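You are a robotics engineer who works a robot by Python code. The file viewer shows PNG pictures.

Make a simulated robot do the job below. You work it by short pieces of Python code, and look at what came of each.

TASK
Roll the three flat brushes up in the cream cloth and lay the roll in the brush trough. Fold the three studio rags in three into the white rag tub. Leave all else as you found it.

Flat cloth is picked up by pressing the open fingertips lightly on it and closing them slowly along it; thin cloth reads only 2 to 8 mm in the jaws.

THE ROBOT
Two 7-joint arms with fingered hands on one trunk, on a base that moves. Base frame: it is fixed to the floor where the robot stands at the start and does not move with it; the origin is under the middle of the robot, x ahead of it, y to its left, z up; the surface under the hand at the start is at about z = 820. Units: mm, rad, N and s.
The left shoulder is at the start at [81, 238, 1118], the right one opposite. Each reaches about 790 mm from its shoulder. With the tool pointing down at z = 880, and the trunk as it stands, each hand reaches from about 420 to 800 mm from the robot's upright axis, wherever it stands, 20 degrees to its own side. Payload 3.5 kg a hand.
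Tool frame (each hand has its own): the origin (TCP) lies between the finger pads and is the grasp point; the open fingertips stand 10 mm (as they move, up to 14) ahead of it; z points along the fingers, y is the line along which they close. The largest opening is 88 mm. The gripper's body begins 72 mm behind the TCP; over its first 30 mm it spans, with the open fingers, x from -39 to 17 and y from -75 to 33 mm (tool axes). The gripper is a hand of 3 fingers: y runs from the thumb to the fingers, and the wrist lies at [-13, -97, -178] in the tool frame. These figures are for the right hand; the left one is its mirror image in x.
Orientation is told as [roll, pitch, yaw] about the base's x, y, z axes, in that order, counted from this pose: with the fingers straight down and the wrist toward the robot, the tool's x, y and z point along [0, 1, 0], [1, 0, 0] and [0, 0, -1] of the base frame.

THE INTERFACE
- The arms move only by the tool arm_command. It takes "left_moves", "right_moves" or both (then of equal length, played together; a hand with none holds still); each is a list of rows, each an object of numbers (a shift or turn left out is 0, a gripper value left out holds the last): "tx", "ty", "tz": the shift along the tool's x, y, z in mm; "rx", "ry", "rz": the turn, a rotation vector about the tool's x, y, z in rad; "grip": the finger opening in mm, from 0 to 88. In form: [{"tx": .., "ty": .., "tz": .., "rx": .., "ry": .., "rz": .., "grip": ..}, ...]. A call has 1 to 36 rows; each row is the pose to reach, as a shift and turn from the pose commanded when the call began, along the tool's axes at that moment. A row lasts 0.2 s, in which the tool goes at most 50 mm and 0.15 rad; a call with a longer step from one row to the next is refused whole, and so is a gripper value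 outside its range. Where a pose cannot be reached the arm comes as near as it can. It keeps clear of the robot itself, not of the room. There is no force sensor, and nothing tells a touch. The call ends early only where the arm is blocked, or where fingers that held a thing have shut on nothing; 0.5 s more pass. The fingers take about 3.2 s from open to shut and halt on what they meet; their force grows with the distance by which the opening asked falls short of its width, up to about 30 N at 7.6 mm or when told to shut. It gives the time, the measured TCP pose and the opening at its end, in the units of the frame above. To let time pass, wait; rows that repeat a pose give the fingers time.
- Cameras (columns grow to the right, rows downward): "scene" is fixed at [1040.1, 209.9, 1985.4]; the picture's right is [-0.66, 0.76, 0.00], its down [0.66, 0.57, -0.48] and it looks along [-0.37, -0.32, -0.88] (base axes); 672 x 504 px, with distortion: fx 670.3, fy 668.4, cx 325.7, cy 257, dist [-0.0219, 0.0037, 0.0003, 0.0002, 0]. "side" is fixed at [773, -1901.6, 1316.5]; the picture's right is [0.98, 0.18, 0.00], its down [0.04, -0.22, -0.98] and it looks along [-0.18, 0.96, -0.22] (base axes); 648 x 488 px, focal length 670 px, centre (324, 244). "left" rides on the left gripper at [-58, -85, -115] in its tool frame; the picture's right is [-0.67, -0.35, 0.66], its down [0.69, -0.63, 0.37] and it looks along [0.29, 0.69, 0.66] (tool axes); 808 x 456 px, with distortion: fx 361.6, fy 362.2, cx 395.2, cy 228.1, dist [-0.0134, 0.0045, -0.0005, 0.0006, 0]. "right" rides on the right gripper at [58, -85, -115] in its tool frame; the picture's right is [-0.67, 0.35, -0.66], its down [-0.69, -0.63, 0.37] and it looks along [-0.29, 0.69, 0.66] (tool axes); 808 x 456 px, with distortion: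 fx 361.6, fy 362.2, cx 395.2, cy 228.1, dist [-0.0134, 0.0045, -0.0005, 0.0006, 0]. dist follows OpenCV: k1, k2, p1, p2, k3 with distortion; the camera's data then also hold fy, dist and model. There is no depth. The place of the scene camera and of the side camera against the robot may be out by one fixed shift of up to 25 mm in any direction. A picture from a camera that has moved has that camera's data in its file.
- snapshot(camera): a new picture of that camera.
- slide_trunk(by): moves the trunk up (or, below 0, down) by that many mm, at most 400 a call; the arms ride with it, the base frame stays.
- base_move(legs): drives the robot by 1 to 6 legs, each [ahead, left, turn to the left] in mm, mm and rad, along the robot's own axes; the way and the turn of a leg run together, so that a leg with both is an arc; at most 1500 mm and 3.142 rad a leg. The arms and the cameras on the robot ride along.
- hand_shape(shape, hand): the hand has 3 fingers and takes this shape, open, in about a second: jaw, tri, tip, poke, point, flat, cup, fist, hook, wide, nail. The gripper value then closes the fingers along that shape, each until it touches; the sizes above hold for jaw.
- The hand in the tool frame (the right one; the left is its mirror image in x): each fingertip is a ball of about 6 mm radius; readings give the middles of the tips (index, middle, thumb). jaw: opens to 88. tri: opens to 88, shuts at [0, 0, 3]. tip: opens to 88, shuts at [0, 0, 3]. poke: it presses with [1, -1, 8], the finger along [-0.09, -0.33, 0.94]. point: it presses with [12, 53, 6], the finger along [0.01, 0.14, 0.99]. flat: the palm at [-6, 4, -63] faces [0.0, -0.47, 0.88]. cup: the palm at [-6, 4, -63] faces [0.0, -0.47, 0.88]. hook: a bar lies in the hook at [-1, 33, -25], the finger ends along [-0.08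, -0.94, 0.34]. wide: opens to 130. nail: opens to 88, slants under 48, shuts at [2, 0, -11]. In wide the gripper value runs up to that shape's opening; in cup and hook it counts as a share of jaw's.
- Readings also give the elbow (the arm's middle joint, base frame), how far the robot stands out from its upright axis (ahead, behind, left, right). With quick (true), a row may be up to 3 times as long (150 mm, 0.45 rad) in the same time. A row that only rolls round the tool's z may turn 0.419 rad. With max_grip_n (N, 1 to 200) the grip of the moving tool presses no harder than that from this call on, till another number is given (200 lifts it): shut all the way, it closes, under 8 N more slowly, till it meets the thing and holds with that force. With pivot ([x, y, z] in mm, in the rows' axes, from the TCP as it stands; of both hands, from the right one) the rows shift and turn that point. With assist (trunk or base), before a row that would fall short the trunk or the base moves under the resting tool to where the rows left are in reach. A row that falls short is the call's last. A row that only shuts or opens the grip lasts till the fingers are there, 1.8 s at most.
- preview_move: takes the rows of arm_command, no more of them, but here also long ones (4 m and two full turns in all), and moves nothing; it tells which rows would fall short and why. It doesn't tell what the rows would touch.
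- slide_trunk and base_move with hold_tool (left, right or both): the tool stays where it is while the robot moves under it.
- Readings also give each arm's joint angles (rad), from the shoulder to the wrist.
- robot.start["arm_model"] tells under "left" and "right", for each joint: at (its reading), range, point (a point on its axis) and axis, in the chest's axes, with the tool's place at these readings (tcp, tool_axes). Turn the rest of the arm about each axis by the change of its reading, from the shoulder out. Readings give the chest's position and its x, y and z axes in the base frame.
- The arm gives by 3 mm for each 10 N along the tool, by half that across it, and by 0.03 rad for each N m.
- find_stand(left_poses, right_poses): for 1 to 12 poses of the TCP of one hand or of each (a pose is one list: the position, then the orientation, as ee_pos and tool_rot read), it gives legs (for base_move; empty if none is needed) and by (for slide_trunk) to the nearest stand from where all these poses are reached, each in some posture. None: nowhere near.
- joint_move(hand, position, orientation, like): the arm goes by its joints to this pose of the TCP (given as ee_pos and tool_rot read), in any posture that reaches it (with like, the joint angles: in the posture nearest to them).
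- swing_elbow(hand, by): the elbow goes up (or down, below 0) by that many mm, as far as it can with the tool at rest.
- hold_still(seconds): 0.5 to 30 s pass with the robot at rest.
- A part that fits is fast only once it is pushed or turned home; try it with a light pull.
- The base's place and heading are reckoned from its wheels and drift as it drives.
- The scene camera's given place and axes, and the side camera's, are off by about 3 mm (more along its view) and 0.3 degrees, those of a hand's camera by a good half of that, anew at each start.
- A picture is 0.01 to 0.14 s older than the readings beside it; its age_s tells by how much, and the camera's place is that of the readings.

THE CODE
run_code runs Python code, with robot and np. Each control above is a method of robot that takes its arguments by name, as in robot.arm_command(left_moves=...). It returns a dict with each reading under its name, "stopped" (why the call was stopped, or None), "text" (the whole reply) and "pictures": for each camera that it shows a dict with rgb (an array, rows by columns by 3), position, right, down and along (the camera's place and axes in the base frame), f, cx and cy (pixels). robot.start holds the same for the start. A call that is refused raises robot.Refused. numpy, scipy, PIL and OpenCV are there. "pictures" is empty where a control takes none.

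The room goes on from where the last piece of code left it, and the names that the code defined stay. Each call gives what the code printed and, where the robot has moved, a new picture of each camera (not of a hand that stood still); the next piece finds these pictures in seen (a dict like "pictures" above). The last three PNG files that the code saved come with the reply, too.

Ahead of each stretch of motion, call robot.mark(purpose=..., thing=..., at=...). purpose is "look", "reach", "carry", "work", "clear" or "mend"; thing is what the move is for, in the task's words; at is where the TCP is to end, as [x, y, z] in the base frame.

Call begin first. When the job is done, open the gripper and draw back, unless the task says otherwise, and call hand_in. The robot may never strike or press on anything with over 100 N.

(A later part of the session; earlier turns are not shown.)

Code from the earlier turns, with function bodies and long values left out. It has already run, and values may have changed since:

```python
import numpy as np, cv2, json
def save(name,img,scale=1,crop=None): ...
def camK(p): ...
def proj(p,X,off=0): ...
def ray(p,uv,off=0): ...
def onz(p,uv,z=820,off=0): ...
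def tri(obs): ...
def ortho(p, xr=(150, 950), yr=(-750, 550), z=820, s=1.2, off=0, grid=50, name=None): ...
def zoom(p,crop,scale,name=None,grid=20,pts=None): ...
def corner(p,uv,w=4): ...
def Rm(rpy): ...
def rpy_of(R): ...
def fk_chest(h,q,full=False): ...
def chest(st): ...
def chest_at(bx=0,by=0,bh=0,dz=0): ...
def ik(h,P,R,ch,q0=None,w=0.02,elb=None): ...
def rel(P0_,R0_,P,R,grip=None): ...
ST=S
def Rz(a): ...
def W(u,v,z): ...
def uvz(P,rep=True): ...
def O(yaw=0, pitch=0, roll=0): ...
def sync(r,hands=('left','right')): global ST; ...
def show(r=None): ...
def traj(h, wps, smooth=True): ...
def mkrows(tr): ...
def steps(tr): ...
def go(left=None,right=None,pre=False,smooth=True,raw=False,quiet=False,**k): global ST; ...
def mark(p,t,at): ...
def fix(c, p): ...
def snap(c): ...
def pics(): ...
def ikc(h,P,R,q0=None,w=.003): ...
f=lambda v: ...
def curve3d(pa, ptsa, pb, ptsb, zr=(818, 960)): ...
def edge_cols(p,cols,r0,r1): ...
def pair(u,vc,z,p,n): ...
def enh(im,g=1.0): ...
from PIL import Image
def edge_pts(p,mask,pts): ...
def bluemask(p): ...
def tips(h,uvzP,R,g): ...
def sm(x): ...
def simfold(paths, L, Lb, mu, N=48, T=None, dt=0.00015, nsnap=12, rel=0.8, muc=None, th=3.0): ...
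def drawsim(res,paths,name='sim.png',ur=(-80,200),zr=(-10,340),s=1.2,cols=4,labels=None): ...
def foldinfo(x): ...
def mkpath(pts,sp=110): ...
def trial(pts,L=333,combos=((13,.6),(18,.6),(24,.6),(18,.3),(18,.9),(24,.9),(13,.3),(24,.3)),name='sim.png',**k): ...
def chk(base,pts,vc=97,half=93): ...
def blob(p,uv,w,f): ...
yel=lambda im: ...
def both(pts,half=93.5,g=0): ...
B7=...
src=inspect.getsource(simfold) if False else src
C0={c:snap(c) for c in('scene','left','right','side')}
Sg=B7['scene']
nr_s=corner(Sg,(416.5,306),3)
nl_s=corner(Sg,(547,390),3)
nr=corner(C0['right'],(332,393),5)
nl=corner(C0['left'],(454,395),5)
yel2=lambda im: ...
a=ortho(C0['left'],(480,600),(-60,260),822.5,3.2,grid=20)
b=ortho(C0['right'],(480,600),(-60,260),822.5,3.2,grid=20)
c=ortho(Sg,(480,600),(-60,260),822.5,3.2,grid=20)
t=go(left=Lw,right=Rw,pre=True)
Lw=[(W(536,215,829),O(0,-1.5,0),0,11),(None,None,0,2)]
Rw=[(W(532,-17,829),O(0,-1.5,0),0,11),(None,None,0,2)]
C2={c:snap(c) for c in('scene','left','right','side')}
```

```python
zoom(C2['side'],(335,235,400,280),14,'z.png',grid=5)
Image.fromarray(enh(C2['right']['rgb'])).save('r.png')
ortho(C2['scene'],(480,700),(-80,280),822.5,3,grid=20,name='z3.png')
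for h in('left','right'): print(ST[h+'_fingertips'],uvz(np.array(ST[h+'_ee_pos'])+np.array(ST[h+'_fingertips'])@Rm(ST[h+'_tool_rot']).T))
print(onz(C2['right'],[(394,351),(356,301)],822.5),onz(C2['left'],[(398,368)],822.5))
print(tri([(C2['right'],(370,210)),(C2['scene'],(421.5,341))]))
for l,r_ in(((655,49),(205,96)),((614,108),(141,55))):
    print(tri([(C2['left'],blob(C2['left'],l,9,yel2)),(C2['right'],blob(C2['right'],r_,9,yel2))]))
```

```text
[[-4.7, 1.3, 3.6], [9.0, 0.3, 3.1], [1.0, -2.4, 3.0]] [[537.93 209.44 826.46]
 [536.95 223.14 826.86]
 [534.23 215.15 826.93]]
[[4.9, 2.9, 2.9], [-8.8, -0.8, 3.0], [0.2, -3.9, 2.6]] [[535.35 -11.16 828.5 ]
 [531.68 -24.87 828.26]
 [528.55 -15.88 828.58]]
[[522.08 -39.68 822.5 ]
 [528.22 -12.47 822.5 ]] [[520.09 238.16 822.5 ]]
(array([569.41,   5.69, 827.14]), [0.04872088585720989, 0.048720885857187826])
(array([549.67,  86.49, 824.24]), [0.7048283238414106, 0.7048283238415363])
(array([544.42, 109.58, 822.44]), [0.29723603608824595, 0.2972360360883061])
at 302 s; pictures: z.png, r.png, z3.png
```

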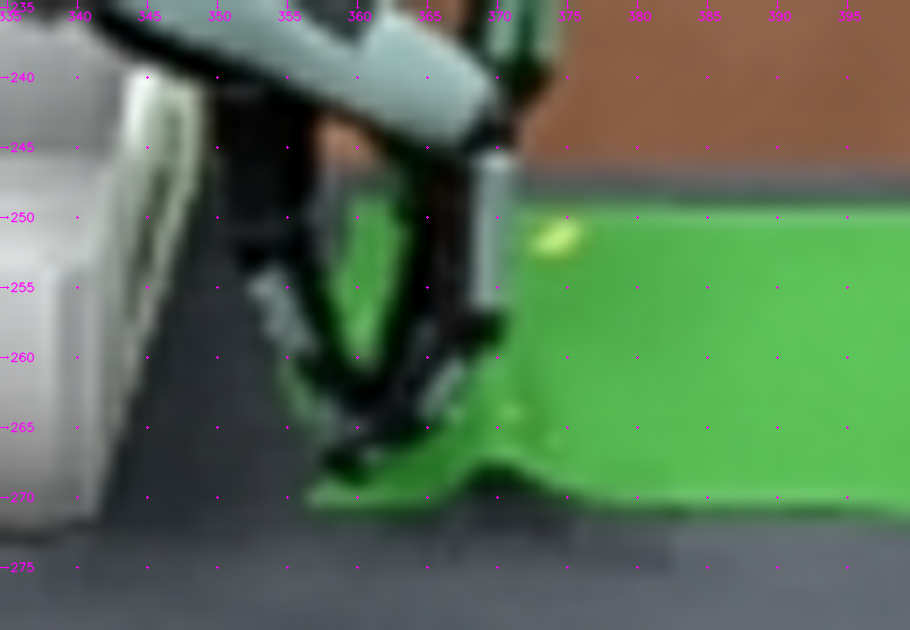

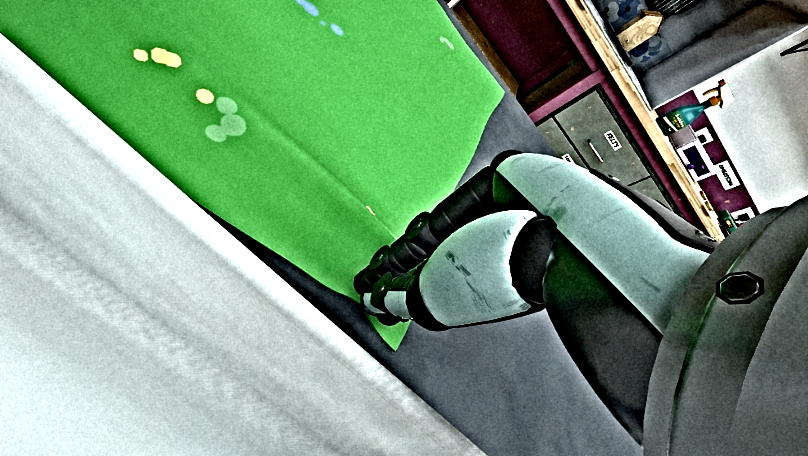

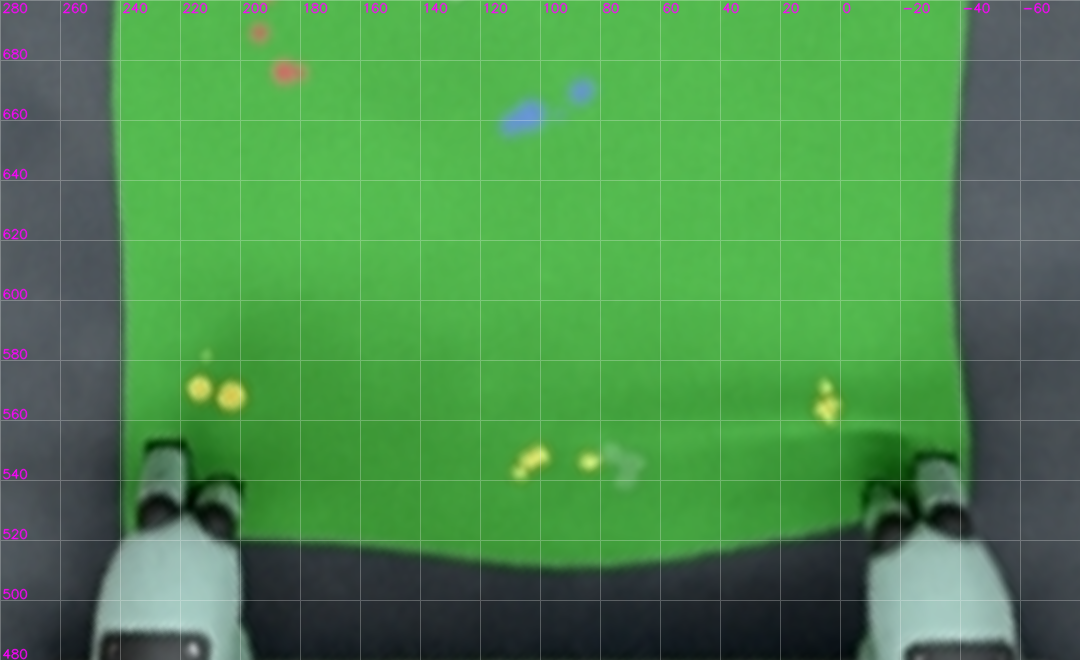

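```python
src3=src.replace('muc=None,th=3.0','muc=None,th=3.0,obs=(),x0=None').replace("        if it%40==0:","""        for oa,ob,orad,omu in obs:
            ss=np.clip(((x-oa)*np.conj(ob-oa)).real/abs(ob-oa)**2,0,1);qq=x-(oa+ss*(ob-oa));dd=np.abs(qq)+1e-9;nw=qq/dd;vw=v*nw.conj();mm=mu[:,None] if omu is None else omu
            fw=np.maximum(0,(dd<orad)*(kc*.5*(orad-dd)-.3*vw.real));F+=(fw-1j*np.clip(vw.imag*m/dt*.5,-mm*fw,mm*fw))*nw
        if it%40==0:""").replace("v=np.zeros_like(x)\n","v=np.zeros_like(x)\n    if x0 is not None: x=x0(x,ds)\n")
exec(src3)
# option B: x=470-u
obsB=[(-9+0j,-9+52j,6.5,None),(136+10j,137+10j,12,.7),(136+3j,220+3j,7,.7)]
Lg=324;Lhg=316
combos=((13,.35),(18,.35),(22,.35),(18,.6),(13,.6),(22,.6),(18,.25),(18,.9))
res=trial([(4,Lhg+25,0),(6,Lhg+4,0),(55,Lhg-14,0),(95,Lhg-40,0),(140,Lhg-92,0),(140,Lhg-93,0),(75,Lhg-140,0),(-5,Lhg-208,0),(-5,Lhg-209,0),(35,65,-10),(68,34,-20)],L=Lg,combos=combos,obs=obsB)
```

```text
(13, 0.35) ('held 94', [((0.7), 5), ((0.34), 119)], 'hem 12', 'h 16')
(18, 0.35) ('held 89', [((0.72), 9), ((0.34), 124)], 'hem 16', 'h 21')
(22, 0.35) ('held 69', [((0.77), 2), ((0.36), 122)], 'hem 14', 'h 25')
(18, 0.6) ('held 87', [((0.72), 3), ((0.34), 115)], 'hem 10', 'h 20')
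(13, 0.6) ('held 92', [((0.7), 4), ((0.34), 116)], 'hem 7', 'h 16')
(22, 0.6) ('held 75', [((0.74), 3), ((0.34), 123)], 'hem 17', 'h 24')
(18, 0.25) ('held 50', [((0.83), -3), ((0.43), 115), ((0.15), 40)], 'hem 88', 'h 21')
(18, 0.9) ('held 88', [((0.72), 3), ((0.34), 114)], 'hem 6', 'h 20')
at 302 s; pictures: sim.png
```

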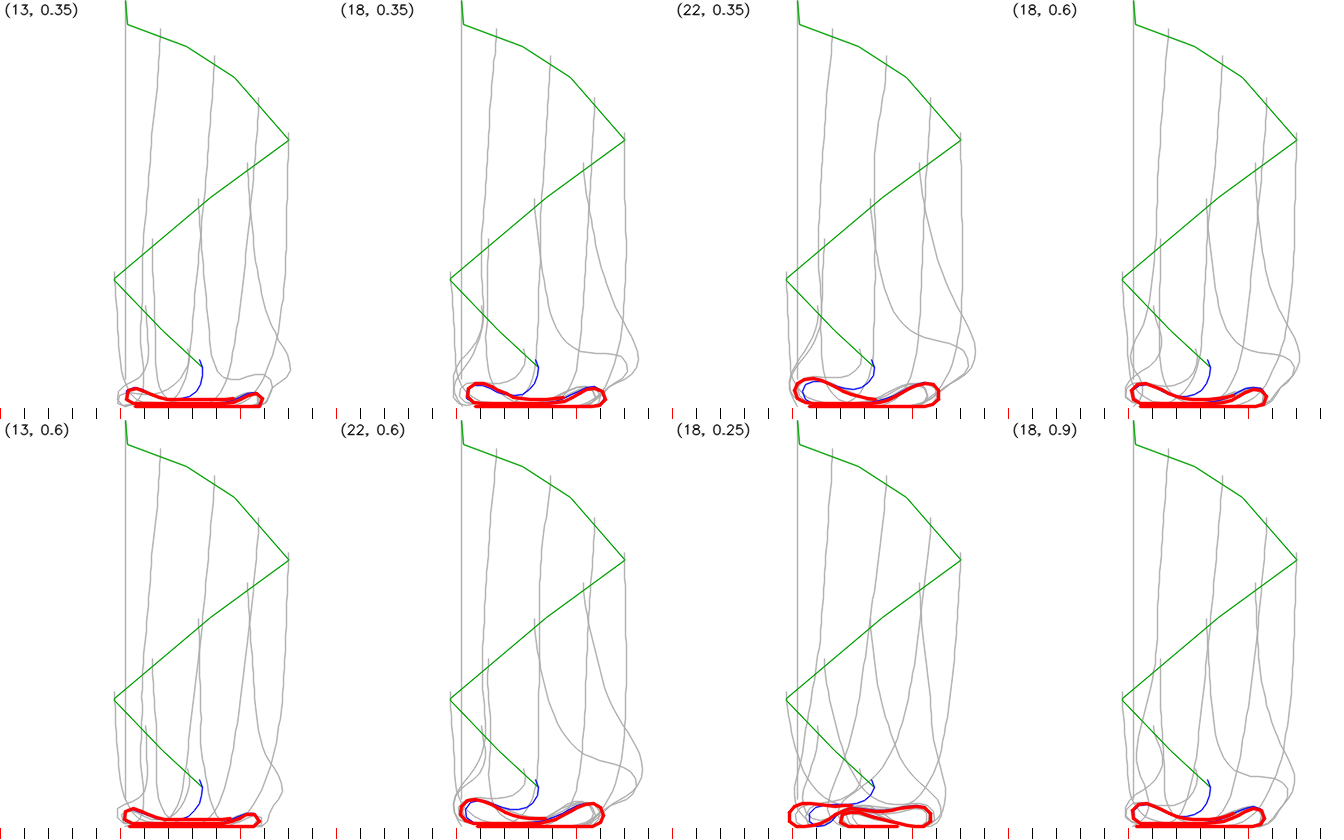

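```python
mark('mend','green rag',W(556,215,829.5))
Lw=[(W(540,215,839),O(0,-1,0),10,2),(W(556,215,841),O(0,0,0),54,6)]
Rw=[(W(536,-17,841),O(0,-1,0),10,2),(W(556,-17,843),O(0,0,0),54,6)]
t=go(left=Lw,right=Rw,pre=True)
if 'every row' in t:
    r=go(left=Lw,right=Rw,max_grip_n=13)
    C3={c:snap(c) for c in('scene','left','right','side')}
    a=ortho(C3['left'],(490,610),(-60,260),822,3.2,grid=20);b=ortho(C3['right'],(490,610),(-60,260),822,3.2,grid=20)
    Image.fromarray(np.vstack([a,b])).save('z.png')
    zoom(C3['side'],(335,235,400,280),14,'z2.png',grid=5)
    for h in('left','right'): print(ST[h+'_fingertips'],uvz(np.array(ST[h+'_ee_pos'])+np.array(ST[h+'_fingertips'])@Rm(ST[h+'_tool_rot']).T))
```

```text
{'left': (8, 6.6, 0.004), 'right': (8, 7.9, 0.004)}
right hand would fall short: row 8 (row 8: the arm is stretched; short by 6.0 mm and 0.0 rad; the last pose is in reach with the trunk moved by -100.0 mm; with assist the robot looks for a place from which the rows are in reach)
at 302 s; pictures: scene, side
```

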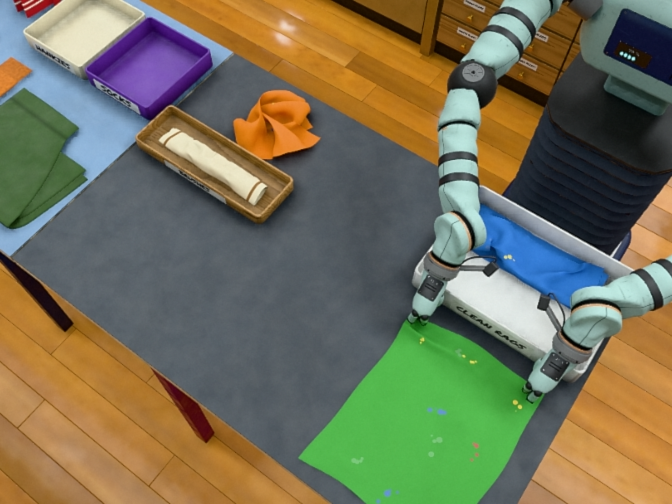

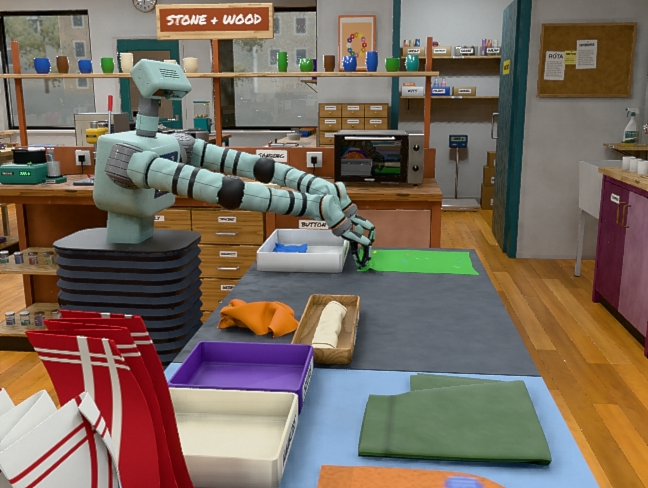

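```python
mark('mend','green rag',W(556,215,829.5))
r=go(left=[(W(530,215,843),O(0,0,0),24,4)],right=[(W(527,-17,845),O(0,0,0),24,4)],quiet=True)
r=robot.base_move(legs=[[35,0,0]]);sync(r)
Lw=[(W(556,215,841),O(0,0,0),54,5)];Rw=[(W(556,-17,843),O(0,0,0),54,5)]
t=go(left=Lw,right=Rw,pre=True)
if 'every row' in t:
    r=go(left=Lw,right=Rw,max_grip_n=13)
    C3={c:snap(c) for c in('scene','left','right','side')}
    a=ortho(C3['left'],(490,610),(-60,260),822,3.2,grid=20);b=ortho(C3['right'],(490,610),(-60,260),822,3.2,grid=20);c=ortho(C3['scene'],(490,610),(-60,260),822,3.2,grid=20)
    Image.fromarray(np.vstack([a,b,c])).save('z.png')
    zoom(C3['side'],(335,235,400,280),14,'z2.png',grid=5)
    for h in('left','right'): print(ST[h+'_fingertips'],uvz(np.array(ST[h+'_ee_pos'])+np.array(ST[h+'_fingertips'])@Rm(ST[h+'_tool_rot']).T))
```

```text
{'left': (5, 2.3, 0.001), 'right': (5, 1.4, 0.001)}
every row is in reach
t 306.5 stopped None
left uvz [554.74 215.67 841.7 ] rpy [ 0.    0.   -0.12] w 53.4 err [-1.31  0.57  0.7 ] elb [ 216.  379. 1086.] q [1.466, 0.569, -1.353, 0.935, 1.286, -1.033, 1.178]
right uvz [554.63 -17.5  843.5 ] rpy [0.11 0.   0.11] w 52.9 err [-1.32 -0.61  0.5 ] elb [ 214. -180. 1080.] q [1.471, 0.476, -1.299, 0.857, 1.265, -1.061, 1.155]
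[[-5.8, 33.2, 2.6], [9.2, 32.9, 3.2], [0.2, -32.9, 3.5]] [[587.93 209.8  839.1 ]
 [587.66 224.8  838.5 ]
 [521.84 215.94 838.2 ]]
[[5.3, 33.3, 3.1], [-10.2, 33.8, 3.8], [-0.9, -34.3, 1.8]] [[587.92 -12.13 840.41]
 [588.45 -27.63 839.68]
 [520.33 -18.47 841.7 ]]
at 306 s; pictures: scene, right, left, side, z.png, z2.png
```

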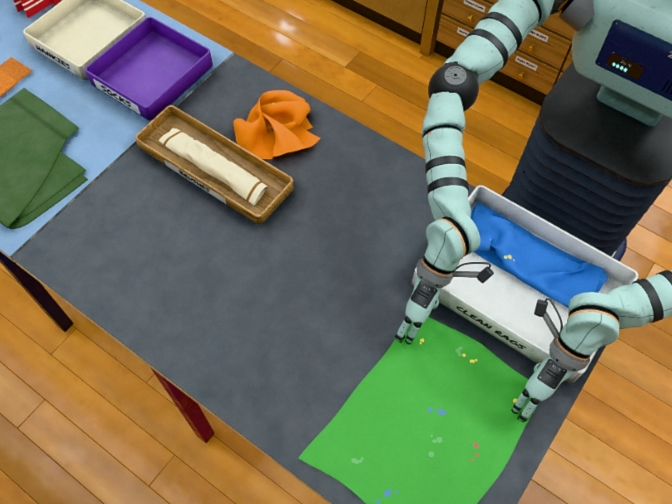

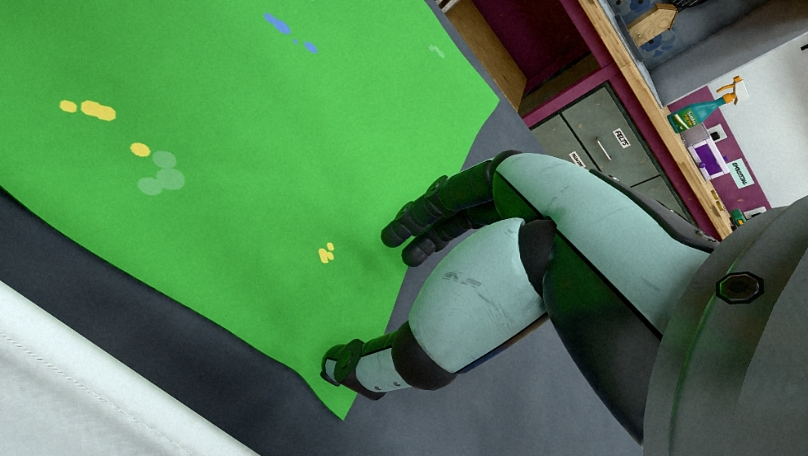

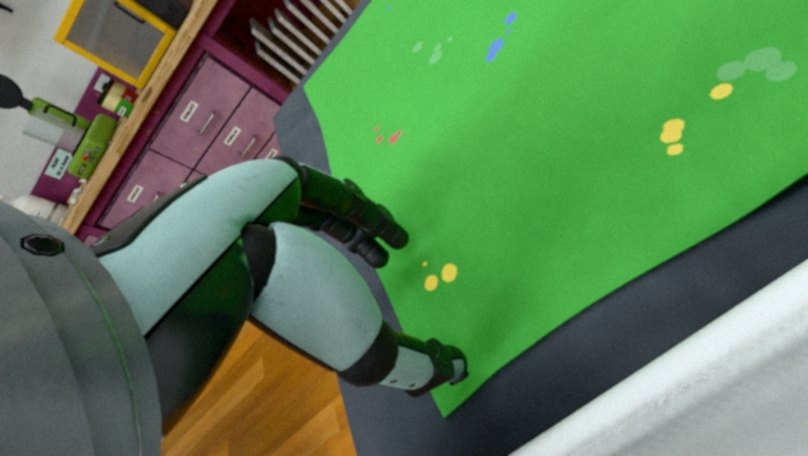

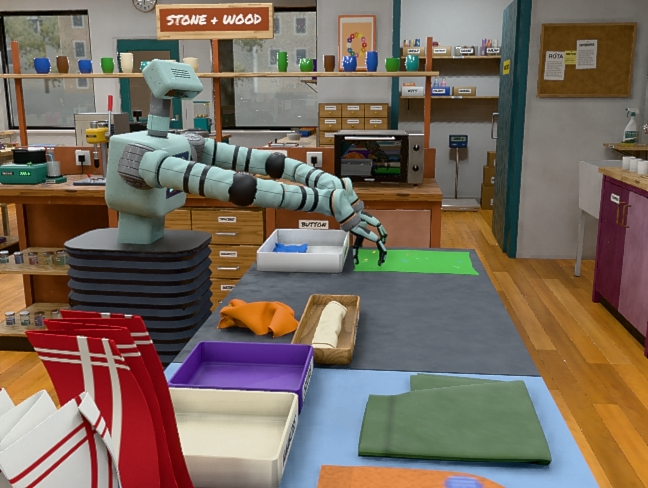

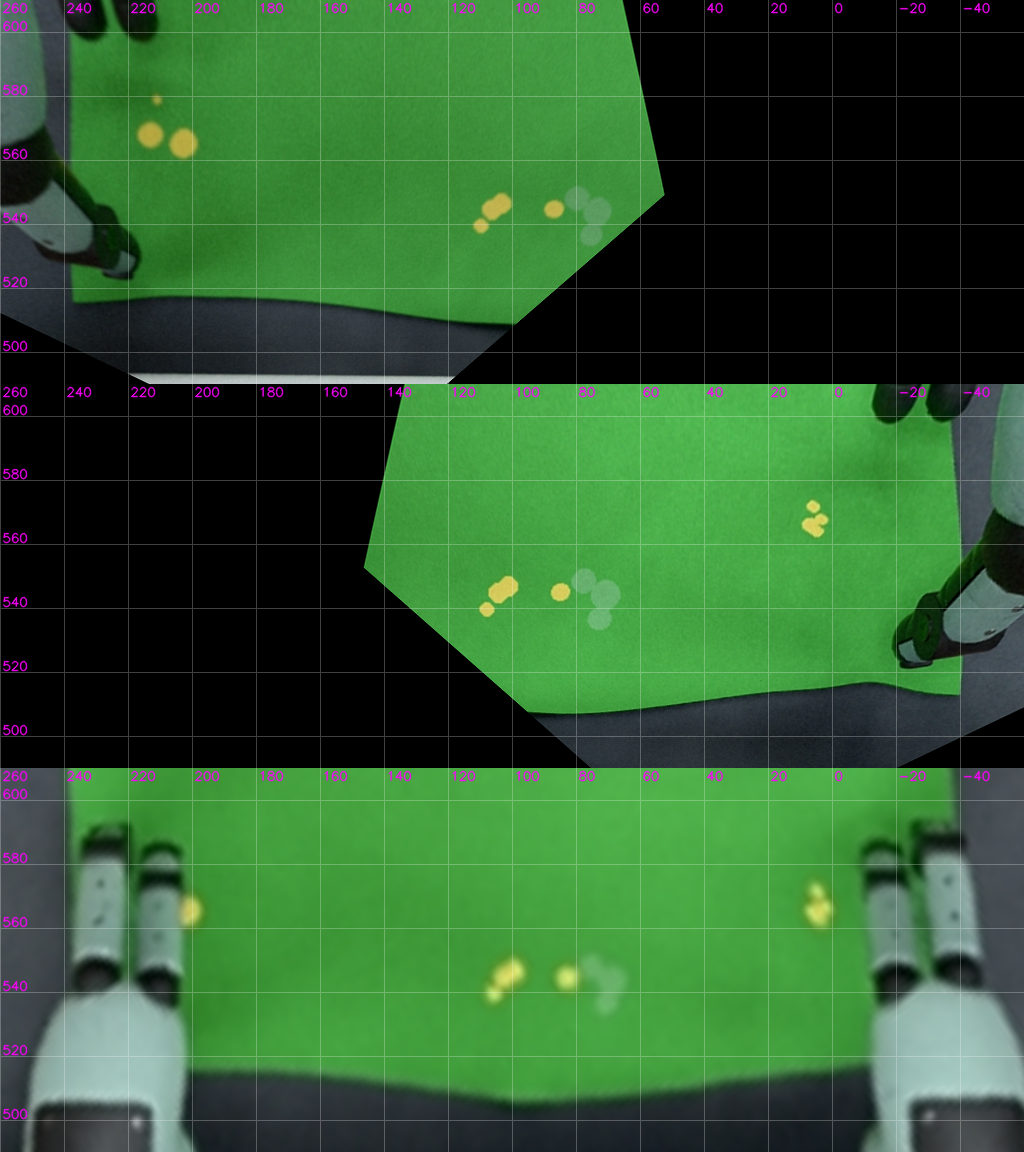

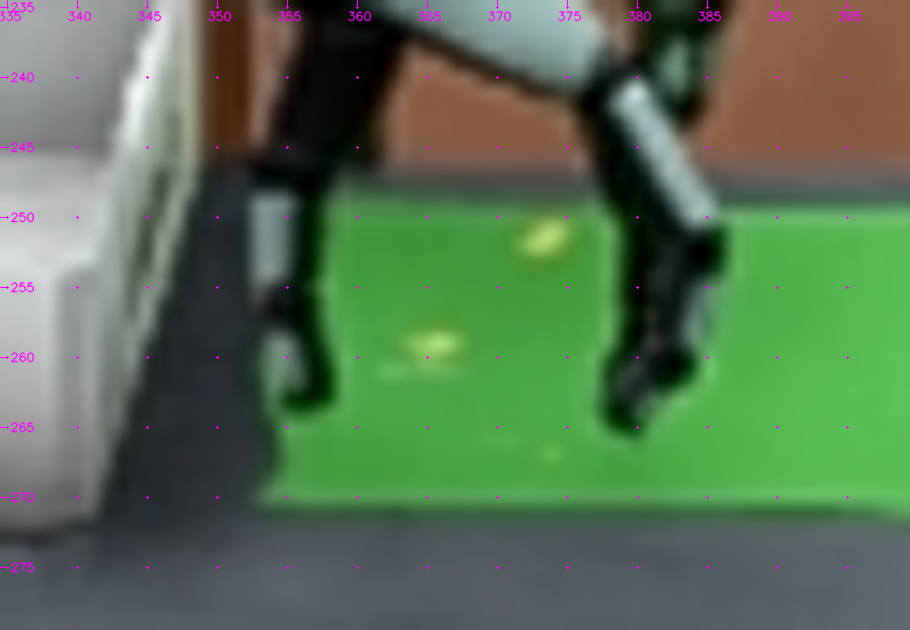

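```python
Rp=O(0,0.4,0)
Lw=[(W(555,213,828.2),Rp,54,3),(None,None,54,1),(W(564,213,828.4),Rp,26,7)]
Rw=[(W(555,-15,829.2),Rp,54,3),(None,None,54,1),(W(564,-15,829.4),Rp,26,7)]
t=go(left=Lw,right=Rw,pre=True,smooth=False)
if 'every row' in t:
    r=go(left=Lw,right=Rw,max_grip_n=13,smooth=False)
    C4={c:snap(c) for c in('scene','left','right','side')}
    Image.fromarray(np.hstack([zoom(C4['left'],(330,200,530,420),3),zoom(C4['right'],(260,200,460,420),3)])).save('z.png')
    zoom(C4['side'],(335,235,400,280),14,'z2.png',grid=5)
    for h in('left','right'): print(ST[h+'_fingertips'],uvz(np.array(ST[h+'_ee_pos'])+np.array(ST[h+'_fingertips'])@Rm(ST[h+'_tool_rot']).T))
```

```text
{'left': (11, 4.3, 0.002), 'right': (11, 4.7, 0.002)}
every row is in reach
t 309.2 stopped None
left uvz [563.09 213.48 829.  ] rpy [ 0.    0.   -0.12] w 22.5 err [-0.95  0.4   0.6 ] elb [ 217.  363. 1077.] q [1.456, 0.508, -1.342, 0.82, 1.288, -0.99, 1.107]
right uvz [563.47 -14.92 829.8 ] rpy [-0.17  0.4   0.11] w 22.5 err [-0.53  0.04  0.4 ] elb [ 214. -158. 1072.] q [1.468, 0.398, -1.286, 0.705, 1.274, -1.011, 1.059]
[[-5.8, 12.5, 2.0], [9.0, 17.2, 1.9], [-1.2, -8.0, -0.2]] [[575.57 207.65 827.  ]
 [580.3  222.44 827.1 ]
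 [555.08 212.3  829.2 ]]
[[4.4, 12.4, 0.2], [-9.3, 17.2, 1.9], [1.5, -6.0, -1.3]] [[575.86 -10.5  829.5 ]
 [580.68 -24.19 827.81]
 [557.48 -13.43 831.14]]
at 310 s; pictures: scene, right, left, side, z.png, z2.png
```

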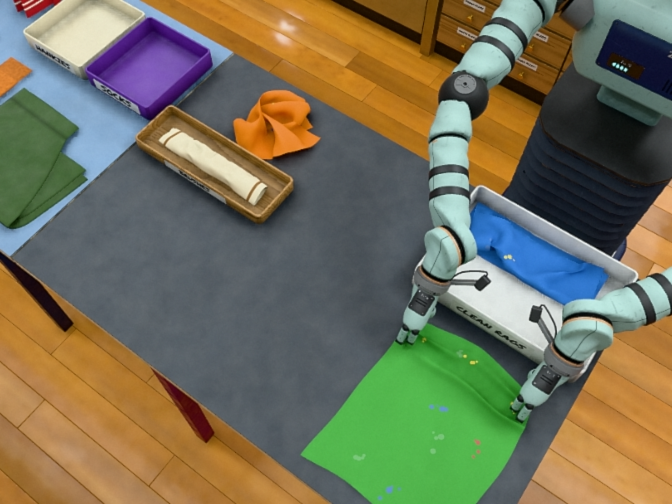

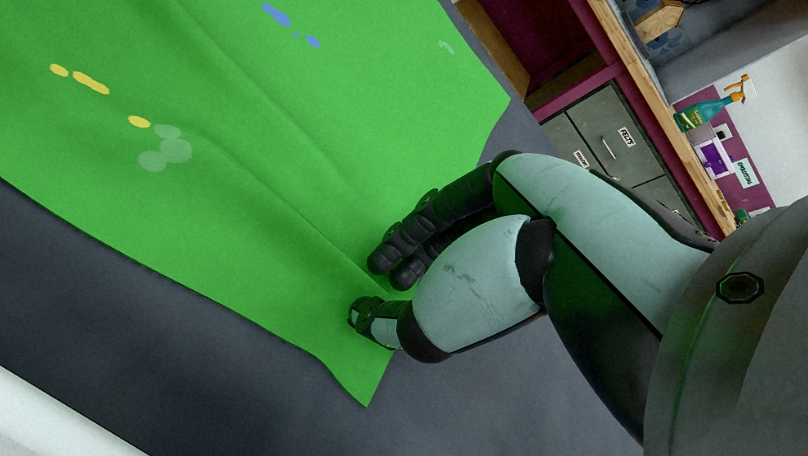

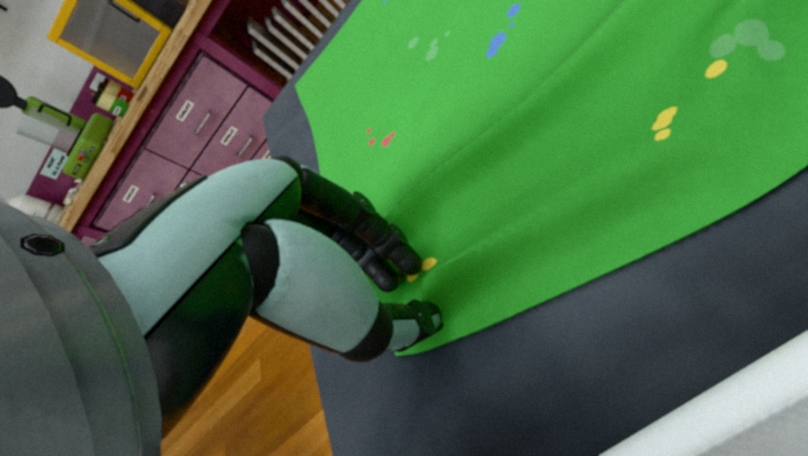

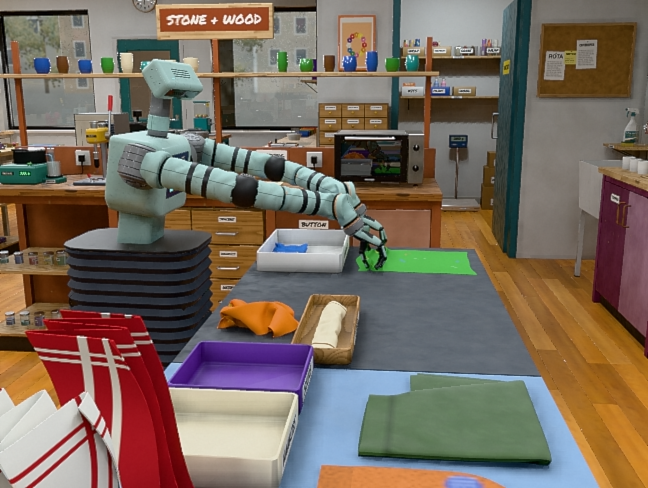

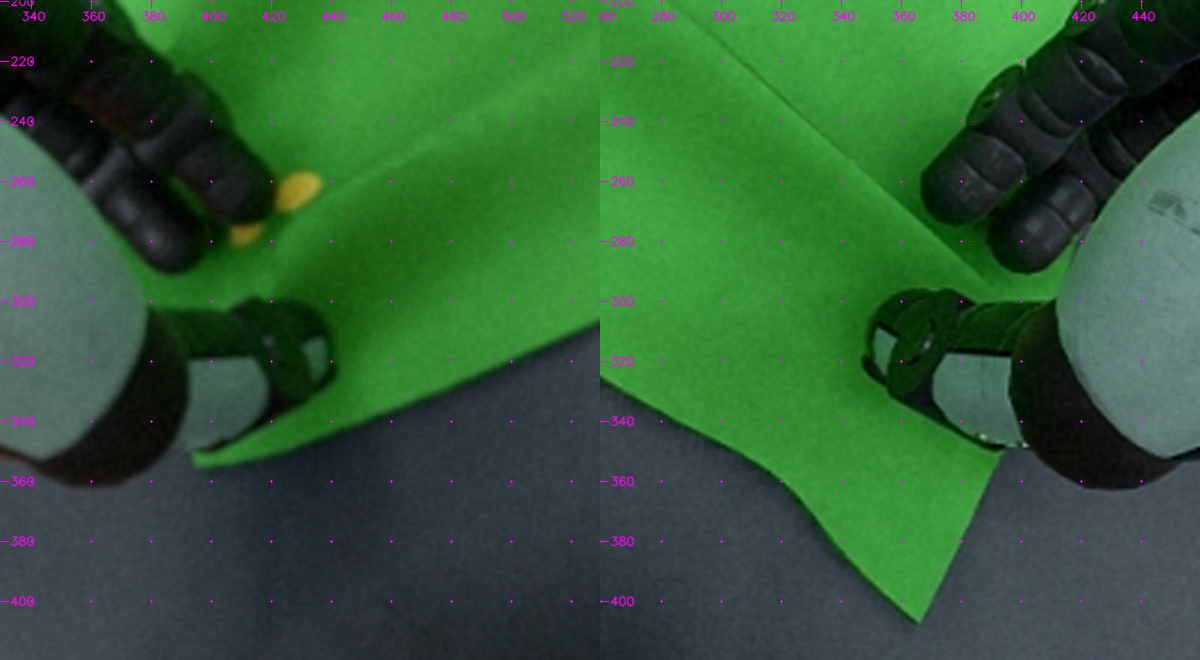

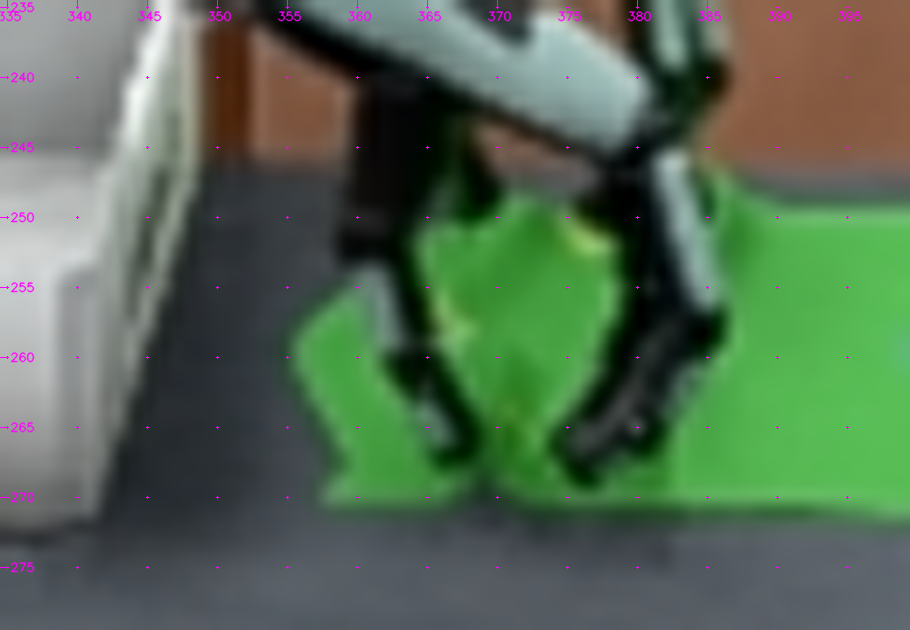

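```python
Lw=[(W(565,213,826.6),O(0,-1.5,0),24,2),(W(567,213,826.6),O(0,-1.5,0),0,8),(None,None,0,2)]
Rw=[(W(565,-15,827),O(0,-1.5,0),24,2),(W(567,-15,827),O(0,-1.5,0),0,8),(None,None,0,2)]
r=go(left=Lw,right=Rw,max_grip_n=13,smooth=False)
C5={c:snap(c) for c in('scene','left','right','side')}
Image.fromarray(np.hstack([zoom(C5['left'],(330,200,530,420),3),zoom(C5['right'],(260,200,460,420),3)])).save('z.png')
zoom(C5['side'],(335,235,400,280),14,'z2.png',grid=5)
for h in('left','right'): print(ST[h+'_fingertips'],uvz(np.array(ST[h+'_ee_pos'])+np.array(ST[h+'_fingertips'])@Rm(ST[h+'_tool_rot']).T))
```

```text
t 313.9 stopped None
left uvz [565.37 213.19 828.9 ] rpy [ 0.11 -1.6  -0.12] w 4.6 err [-1.64  0.06  2.3 ] elb [ 217.  363. 1076.] q [1.452, 0.506, -1.349, 0.82, 1.25, -0.962, 1.124]
right uvz [565.73 -15.51 829.3 ] rpy [ 0.23 -1.72 -0.  ] w 8.1 err [-1.22 -0.61  2.3 ] elb [ 213. -162. 1070.] q [1.459, 0.407, -1.297, 0.724, 1.225, -0.97, 1.091]
[[-4.9, 7.1, 2.8], [8.7, 5.5, 1.6], [0.3, -5.0, 0.7]] [[572.54 208.28 826.29]
 [570.93 221.88 827.47]
 [560.39 213.5  828.06]]
[[5.4, 7.7, 2.2], [-8.9, 8.7, 1.6], [1.8, -3.0, 0.7]] [[573.49 -10.1  827.35]
 [574.48 -24.4  827.93]
 [562.75 -13.7  828.52]]
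at 314 s; pictures: scene, right, left, side, z.png, z2.png
```

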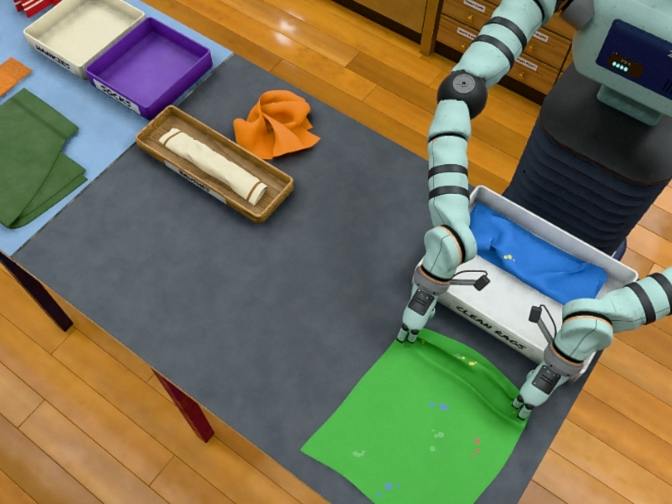

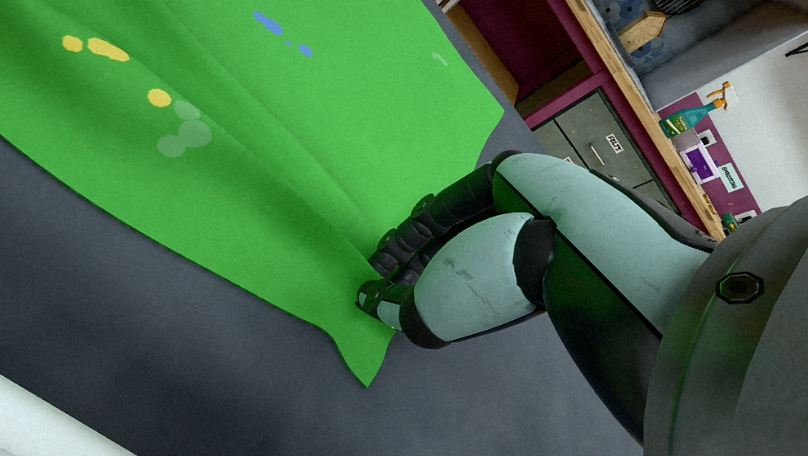

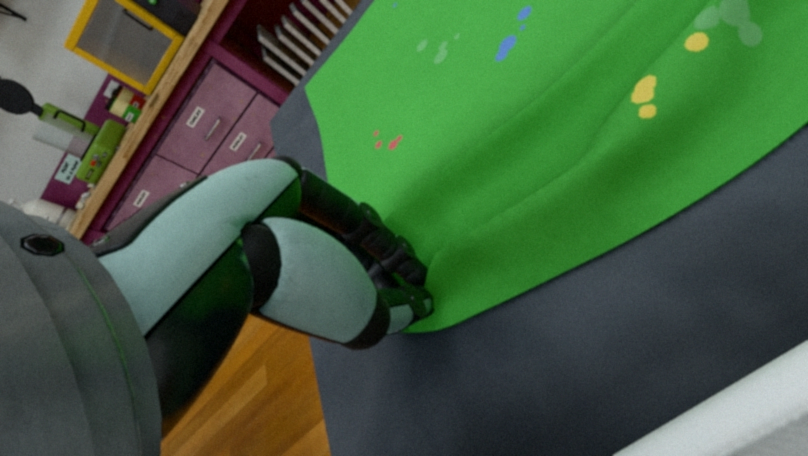

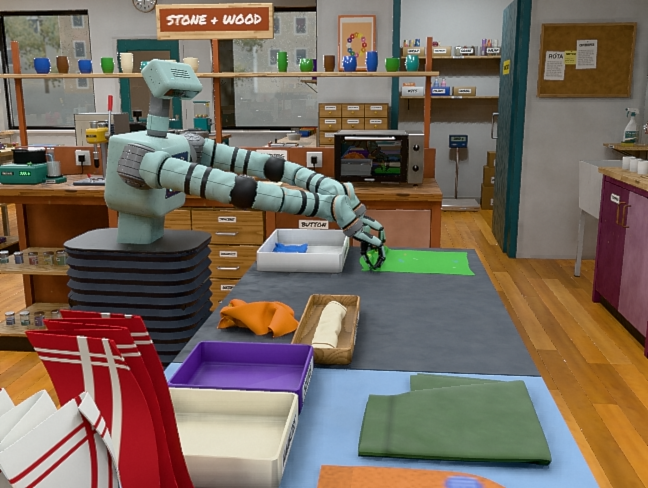

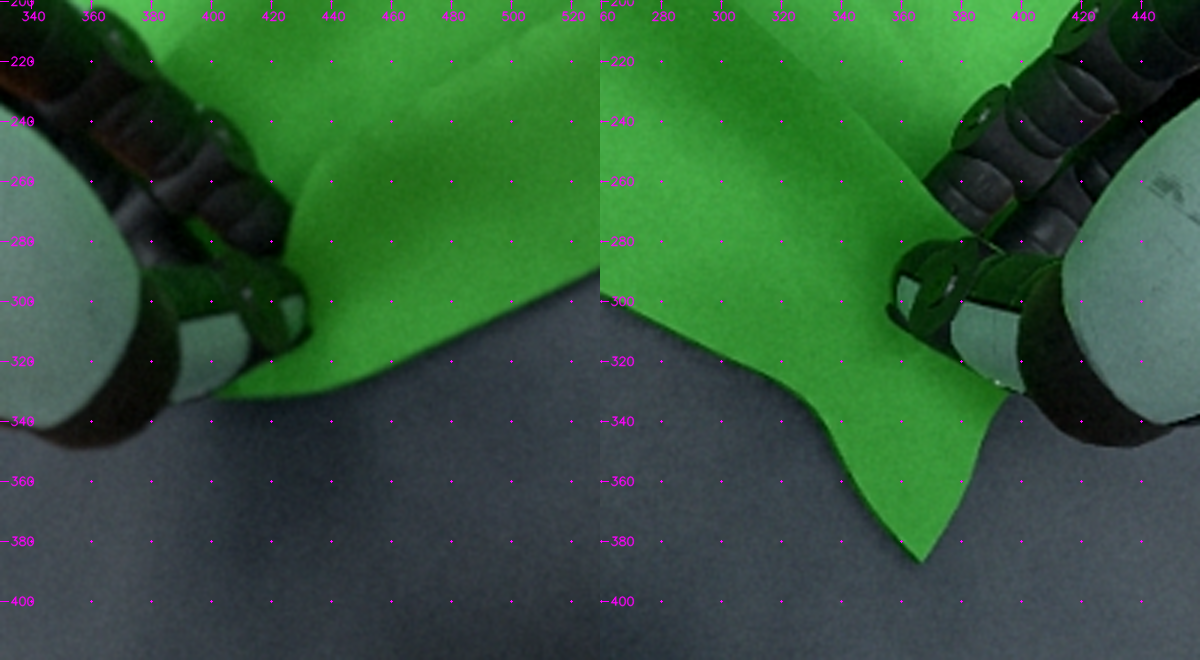

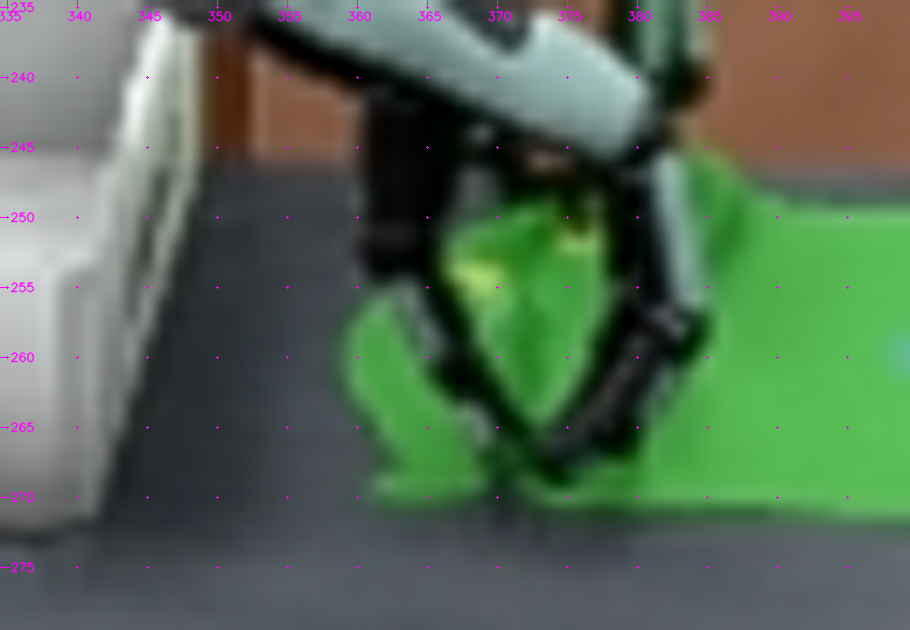

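```python
mark('carry','green rag',W(560,211,915))
Lw=[(W(567,212.5,842),None,0,3),(W(560,211,915),O(0,-6,0),0,6)]
Rw=[(W(567,-14.5,842),None,0,3),(W(560,-13,915),O(0,-6,0),0,6)]
r=go(left=Lw,right=Rw,max_grip_n=13)
C6={c:snap(c) for c in('scene','left','right','side')}
Image.fromarray(np.hstack([zoom(C6['left'],(330,200,530,420),3),zoom(C6['right'],(260,200,460,420),3)])).save('z.png')
zoom(C6['side'],(335,200,430,280),10,'z2.png',grid=10);
```

```text
t 316.2 stopped None
left uvz [558.46 210.95 915.7 ] rpy [ 0.11 -6.13 -0.  ] w 4.6 err [-1.53 -0.18  0.7 ] elb [ 216.  403. 1123.] q [1.555, 0.682, -1.346, 1.138, 1.243, -1.122, 1.33]
right uvz [557.99 -13.27 915.9 ] rpy [ 0.23 -5.9  -0.12] w 7.6 err [-1.98 -0.43  0.9 ] elb [ 215. -206. 1115.] q [1.553, 0.595, -1.295, 1.073, 1.227, -1.154, 1.316]
at 317 s; pictures: scene, right, left, side, z.png, z2.png
```

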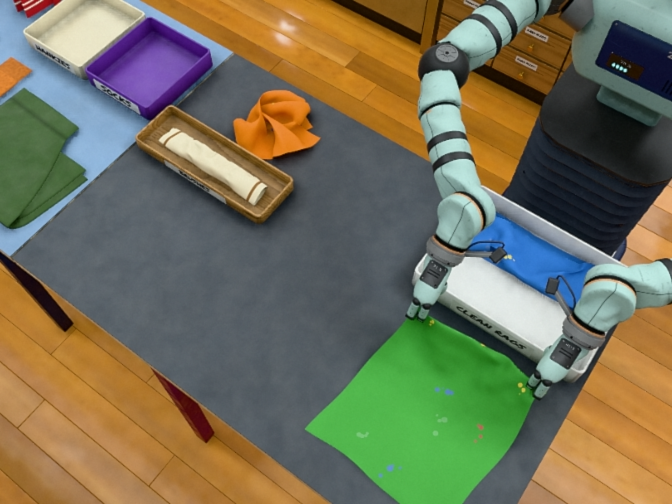

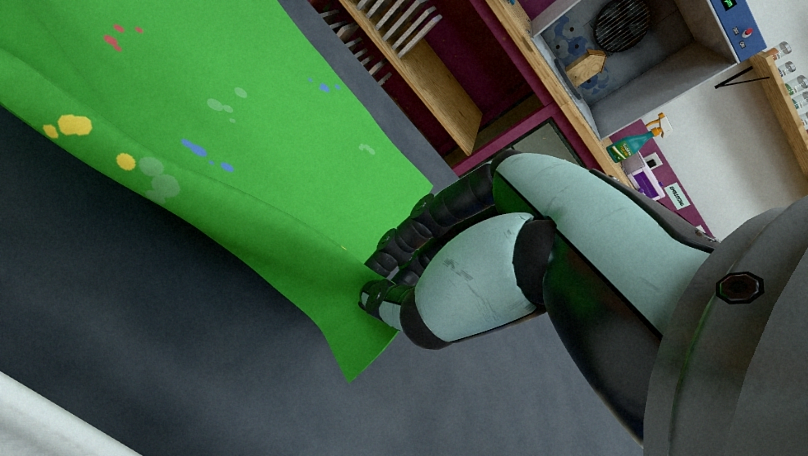

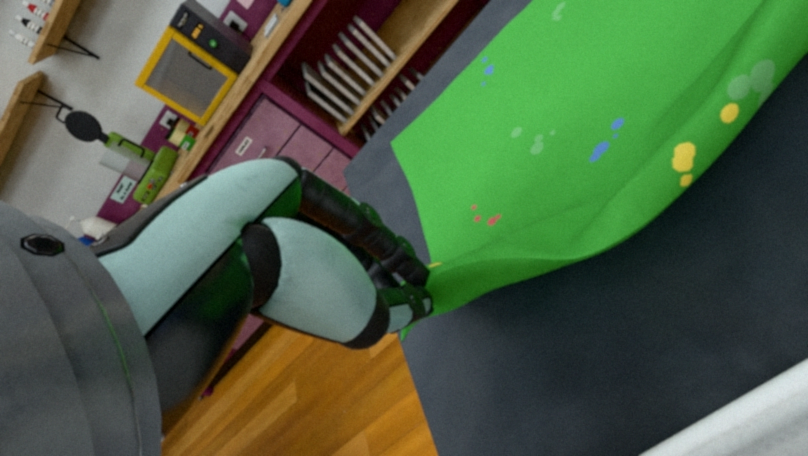

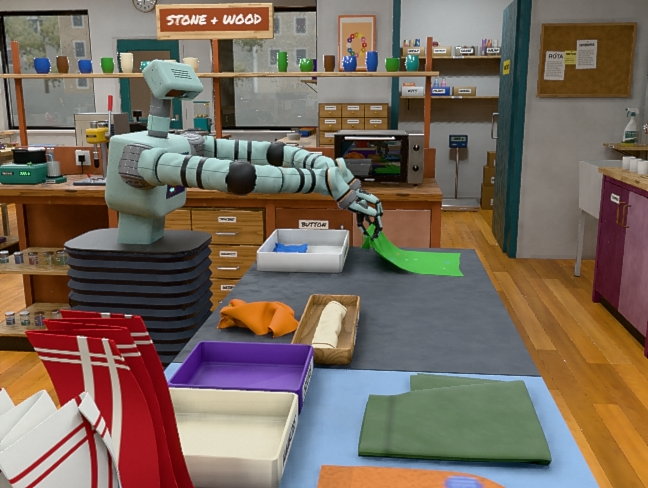

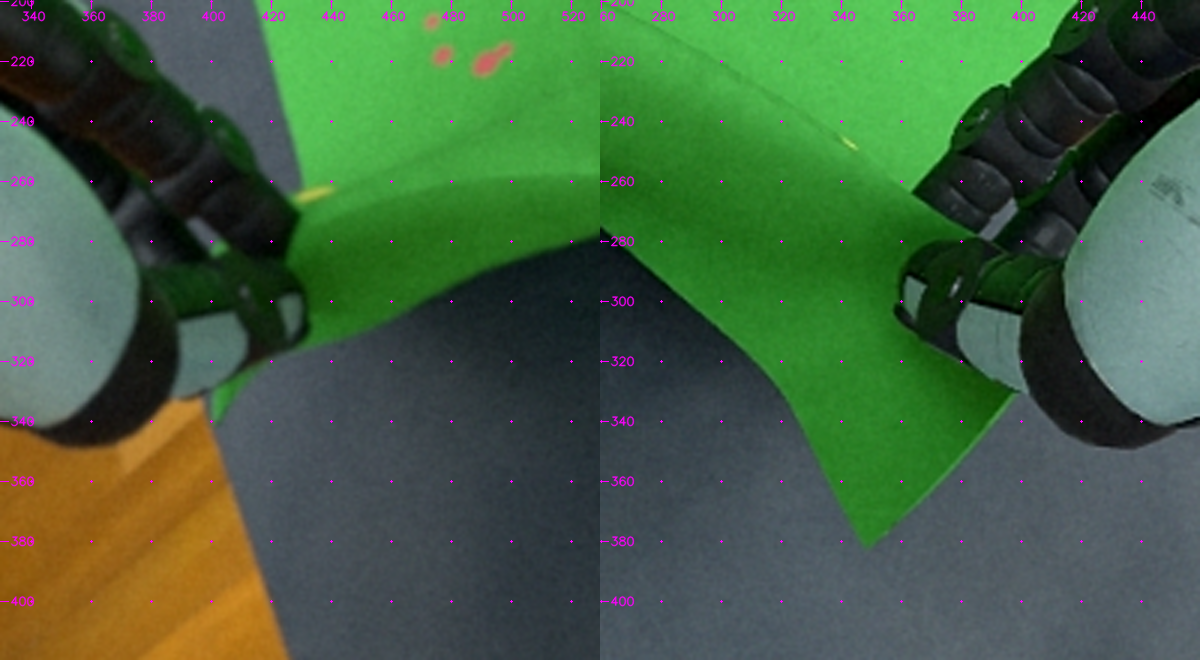

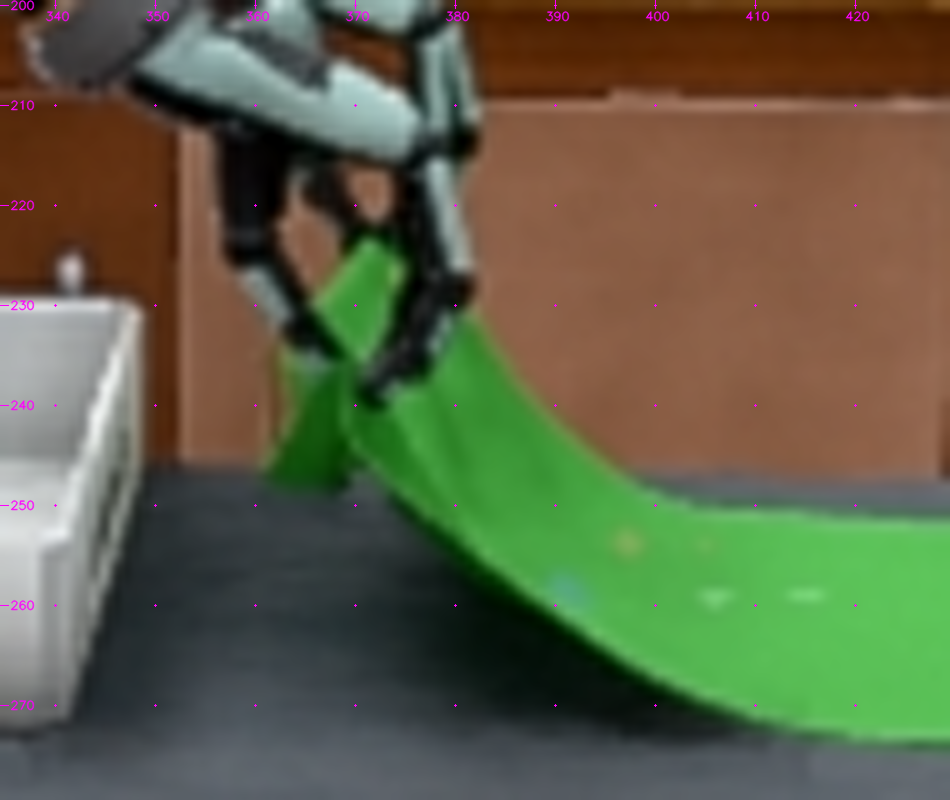

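```python
show()
def both(pts,half=93.5,g=0):
    Lw=[(W(u,v+half,z),O(0,p,0),g,n) for u,v,z,p,n in pts];Rw=[(W(u,v-half,z),O(0,p,0),g,n) for u,v,z,p,n in pts]
    return dict(left=Lw,right=Rw)
hg=111.5
st=[(550,99,1040,-10,5),(525,99,1170,-12,5),(490,99,1215,-10,4),(458,99,1218,-6,5)]
t=go(**both(st,hg),pre=True)
if 'every row' in t:
    mark('carry','green rag',W(458,210,1218))
    r=go(**both(st,hg),max_grip_n=12)
    C7={c:snap(c) for c in('scene','left','right','side')}
    zoom(C7['side'],(290,100,400,280),5,'z.png',grid=10)
    ortho(C7['scene'],(330,540),(-100,300),900,2.7,grid=20,name='z3.png')
```

```text
t 316.2 stopped None
left uvz [558.46 210.95 915.7 ] rpy [ 0.11 -6.13 -0.  ] w 4.6 err [-1.53 -0.18  0.7 ] elb [ 216.  403. 1123.] q [1.555, 0.682, -1.346, 1.138, 1.243, -1.122, 1.33]
right uvz [557.99 -13.27 915.9 ] rpy [ 0.23 -5.9  -0.12] w 7.6 err [-1.98 -0.43  0.9 ] elb [ 215. -206. 1115.] q [1.553, 0.595, -1.295, 1.073, 1.227, -1.154, 1.316]
{'left': (19, 29.7, 0.014), 'right': (19, 29.7, 0.014)}
every row is in reach
t 322.3 stopped None
left uvz [ 455.    210.73 1218.6 ] rpy [-0.11 -5.9   0.11] w 3.7 err [-3.01 -0.02  0.6 ] elb [ 171.  435. 1284.] q [2.054, 0.955, -1.216, 1.414, 1.895, -1.77, 1.485]
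right uvz [ 455.78  -12.79 1218.8 ] rpy [-0.11 -6.19 -0.  ] w 6.9 err [-2.18 -0.47  0.8 ] elb [ 178. -238. 1276.] q [2.032, 0.859, -1.147, 1.363, 1.859, -1.824, 1.51]
at 323 s; pictures: scene, right, left, side, z.png, z3.png
```

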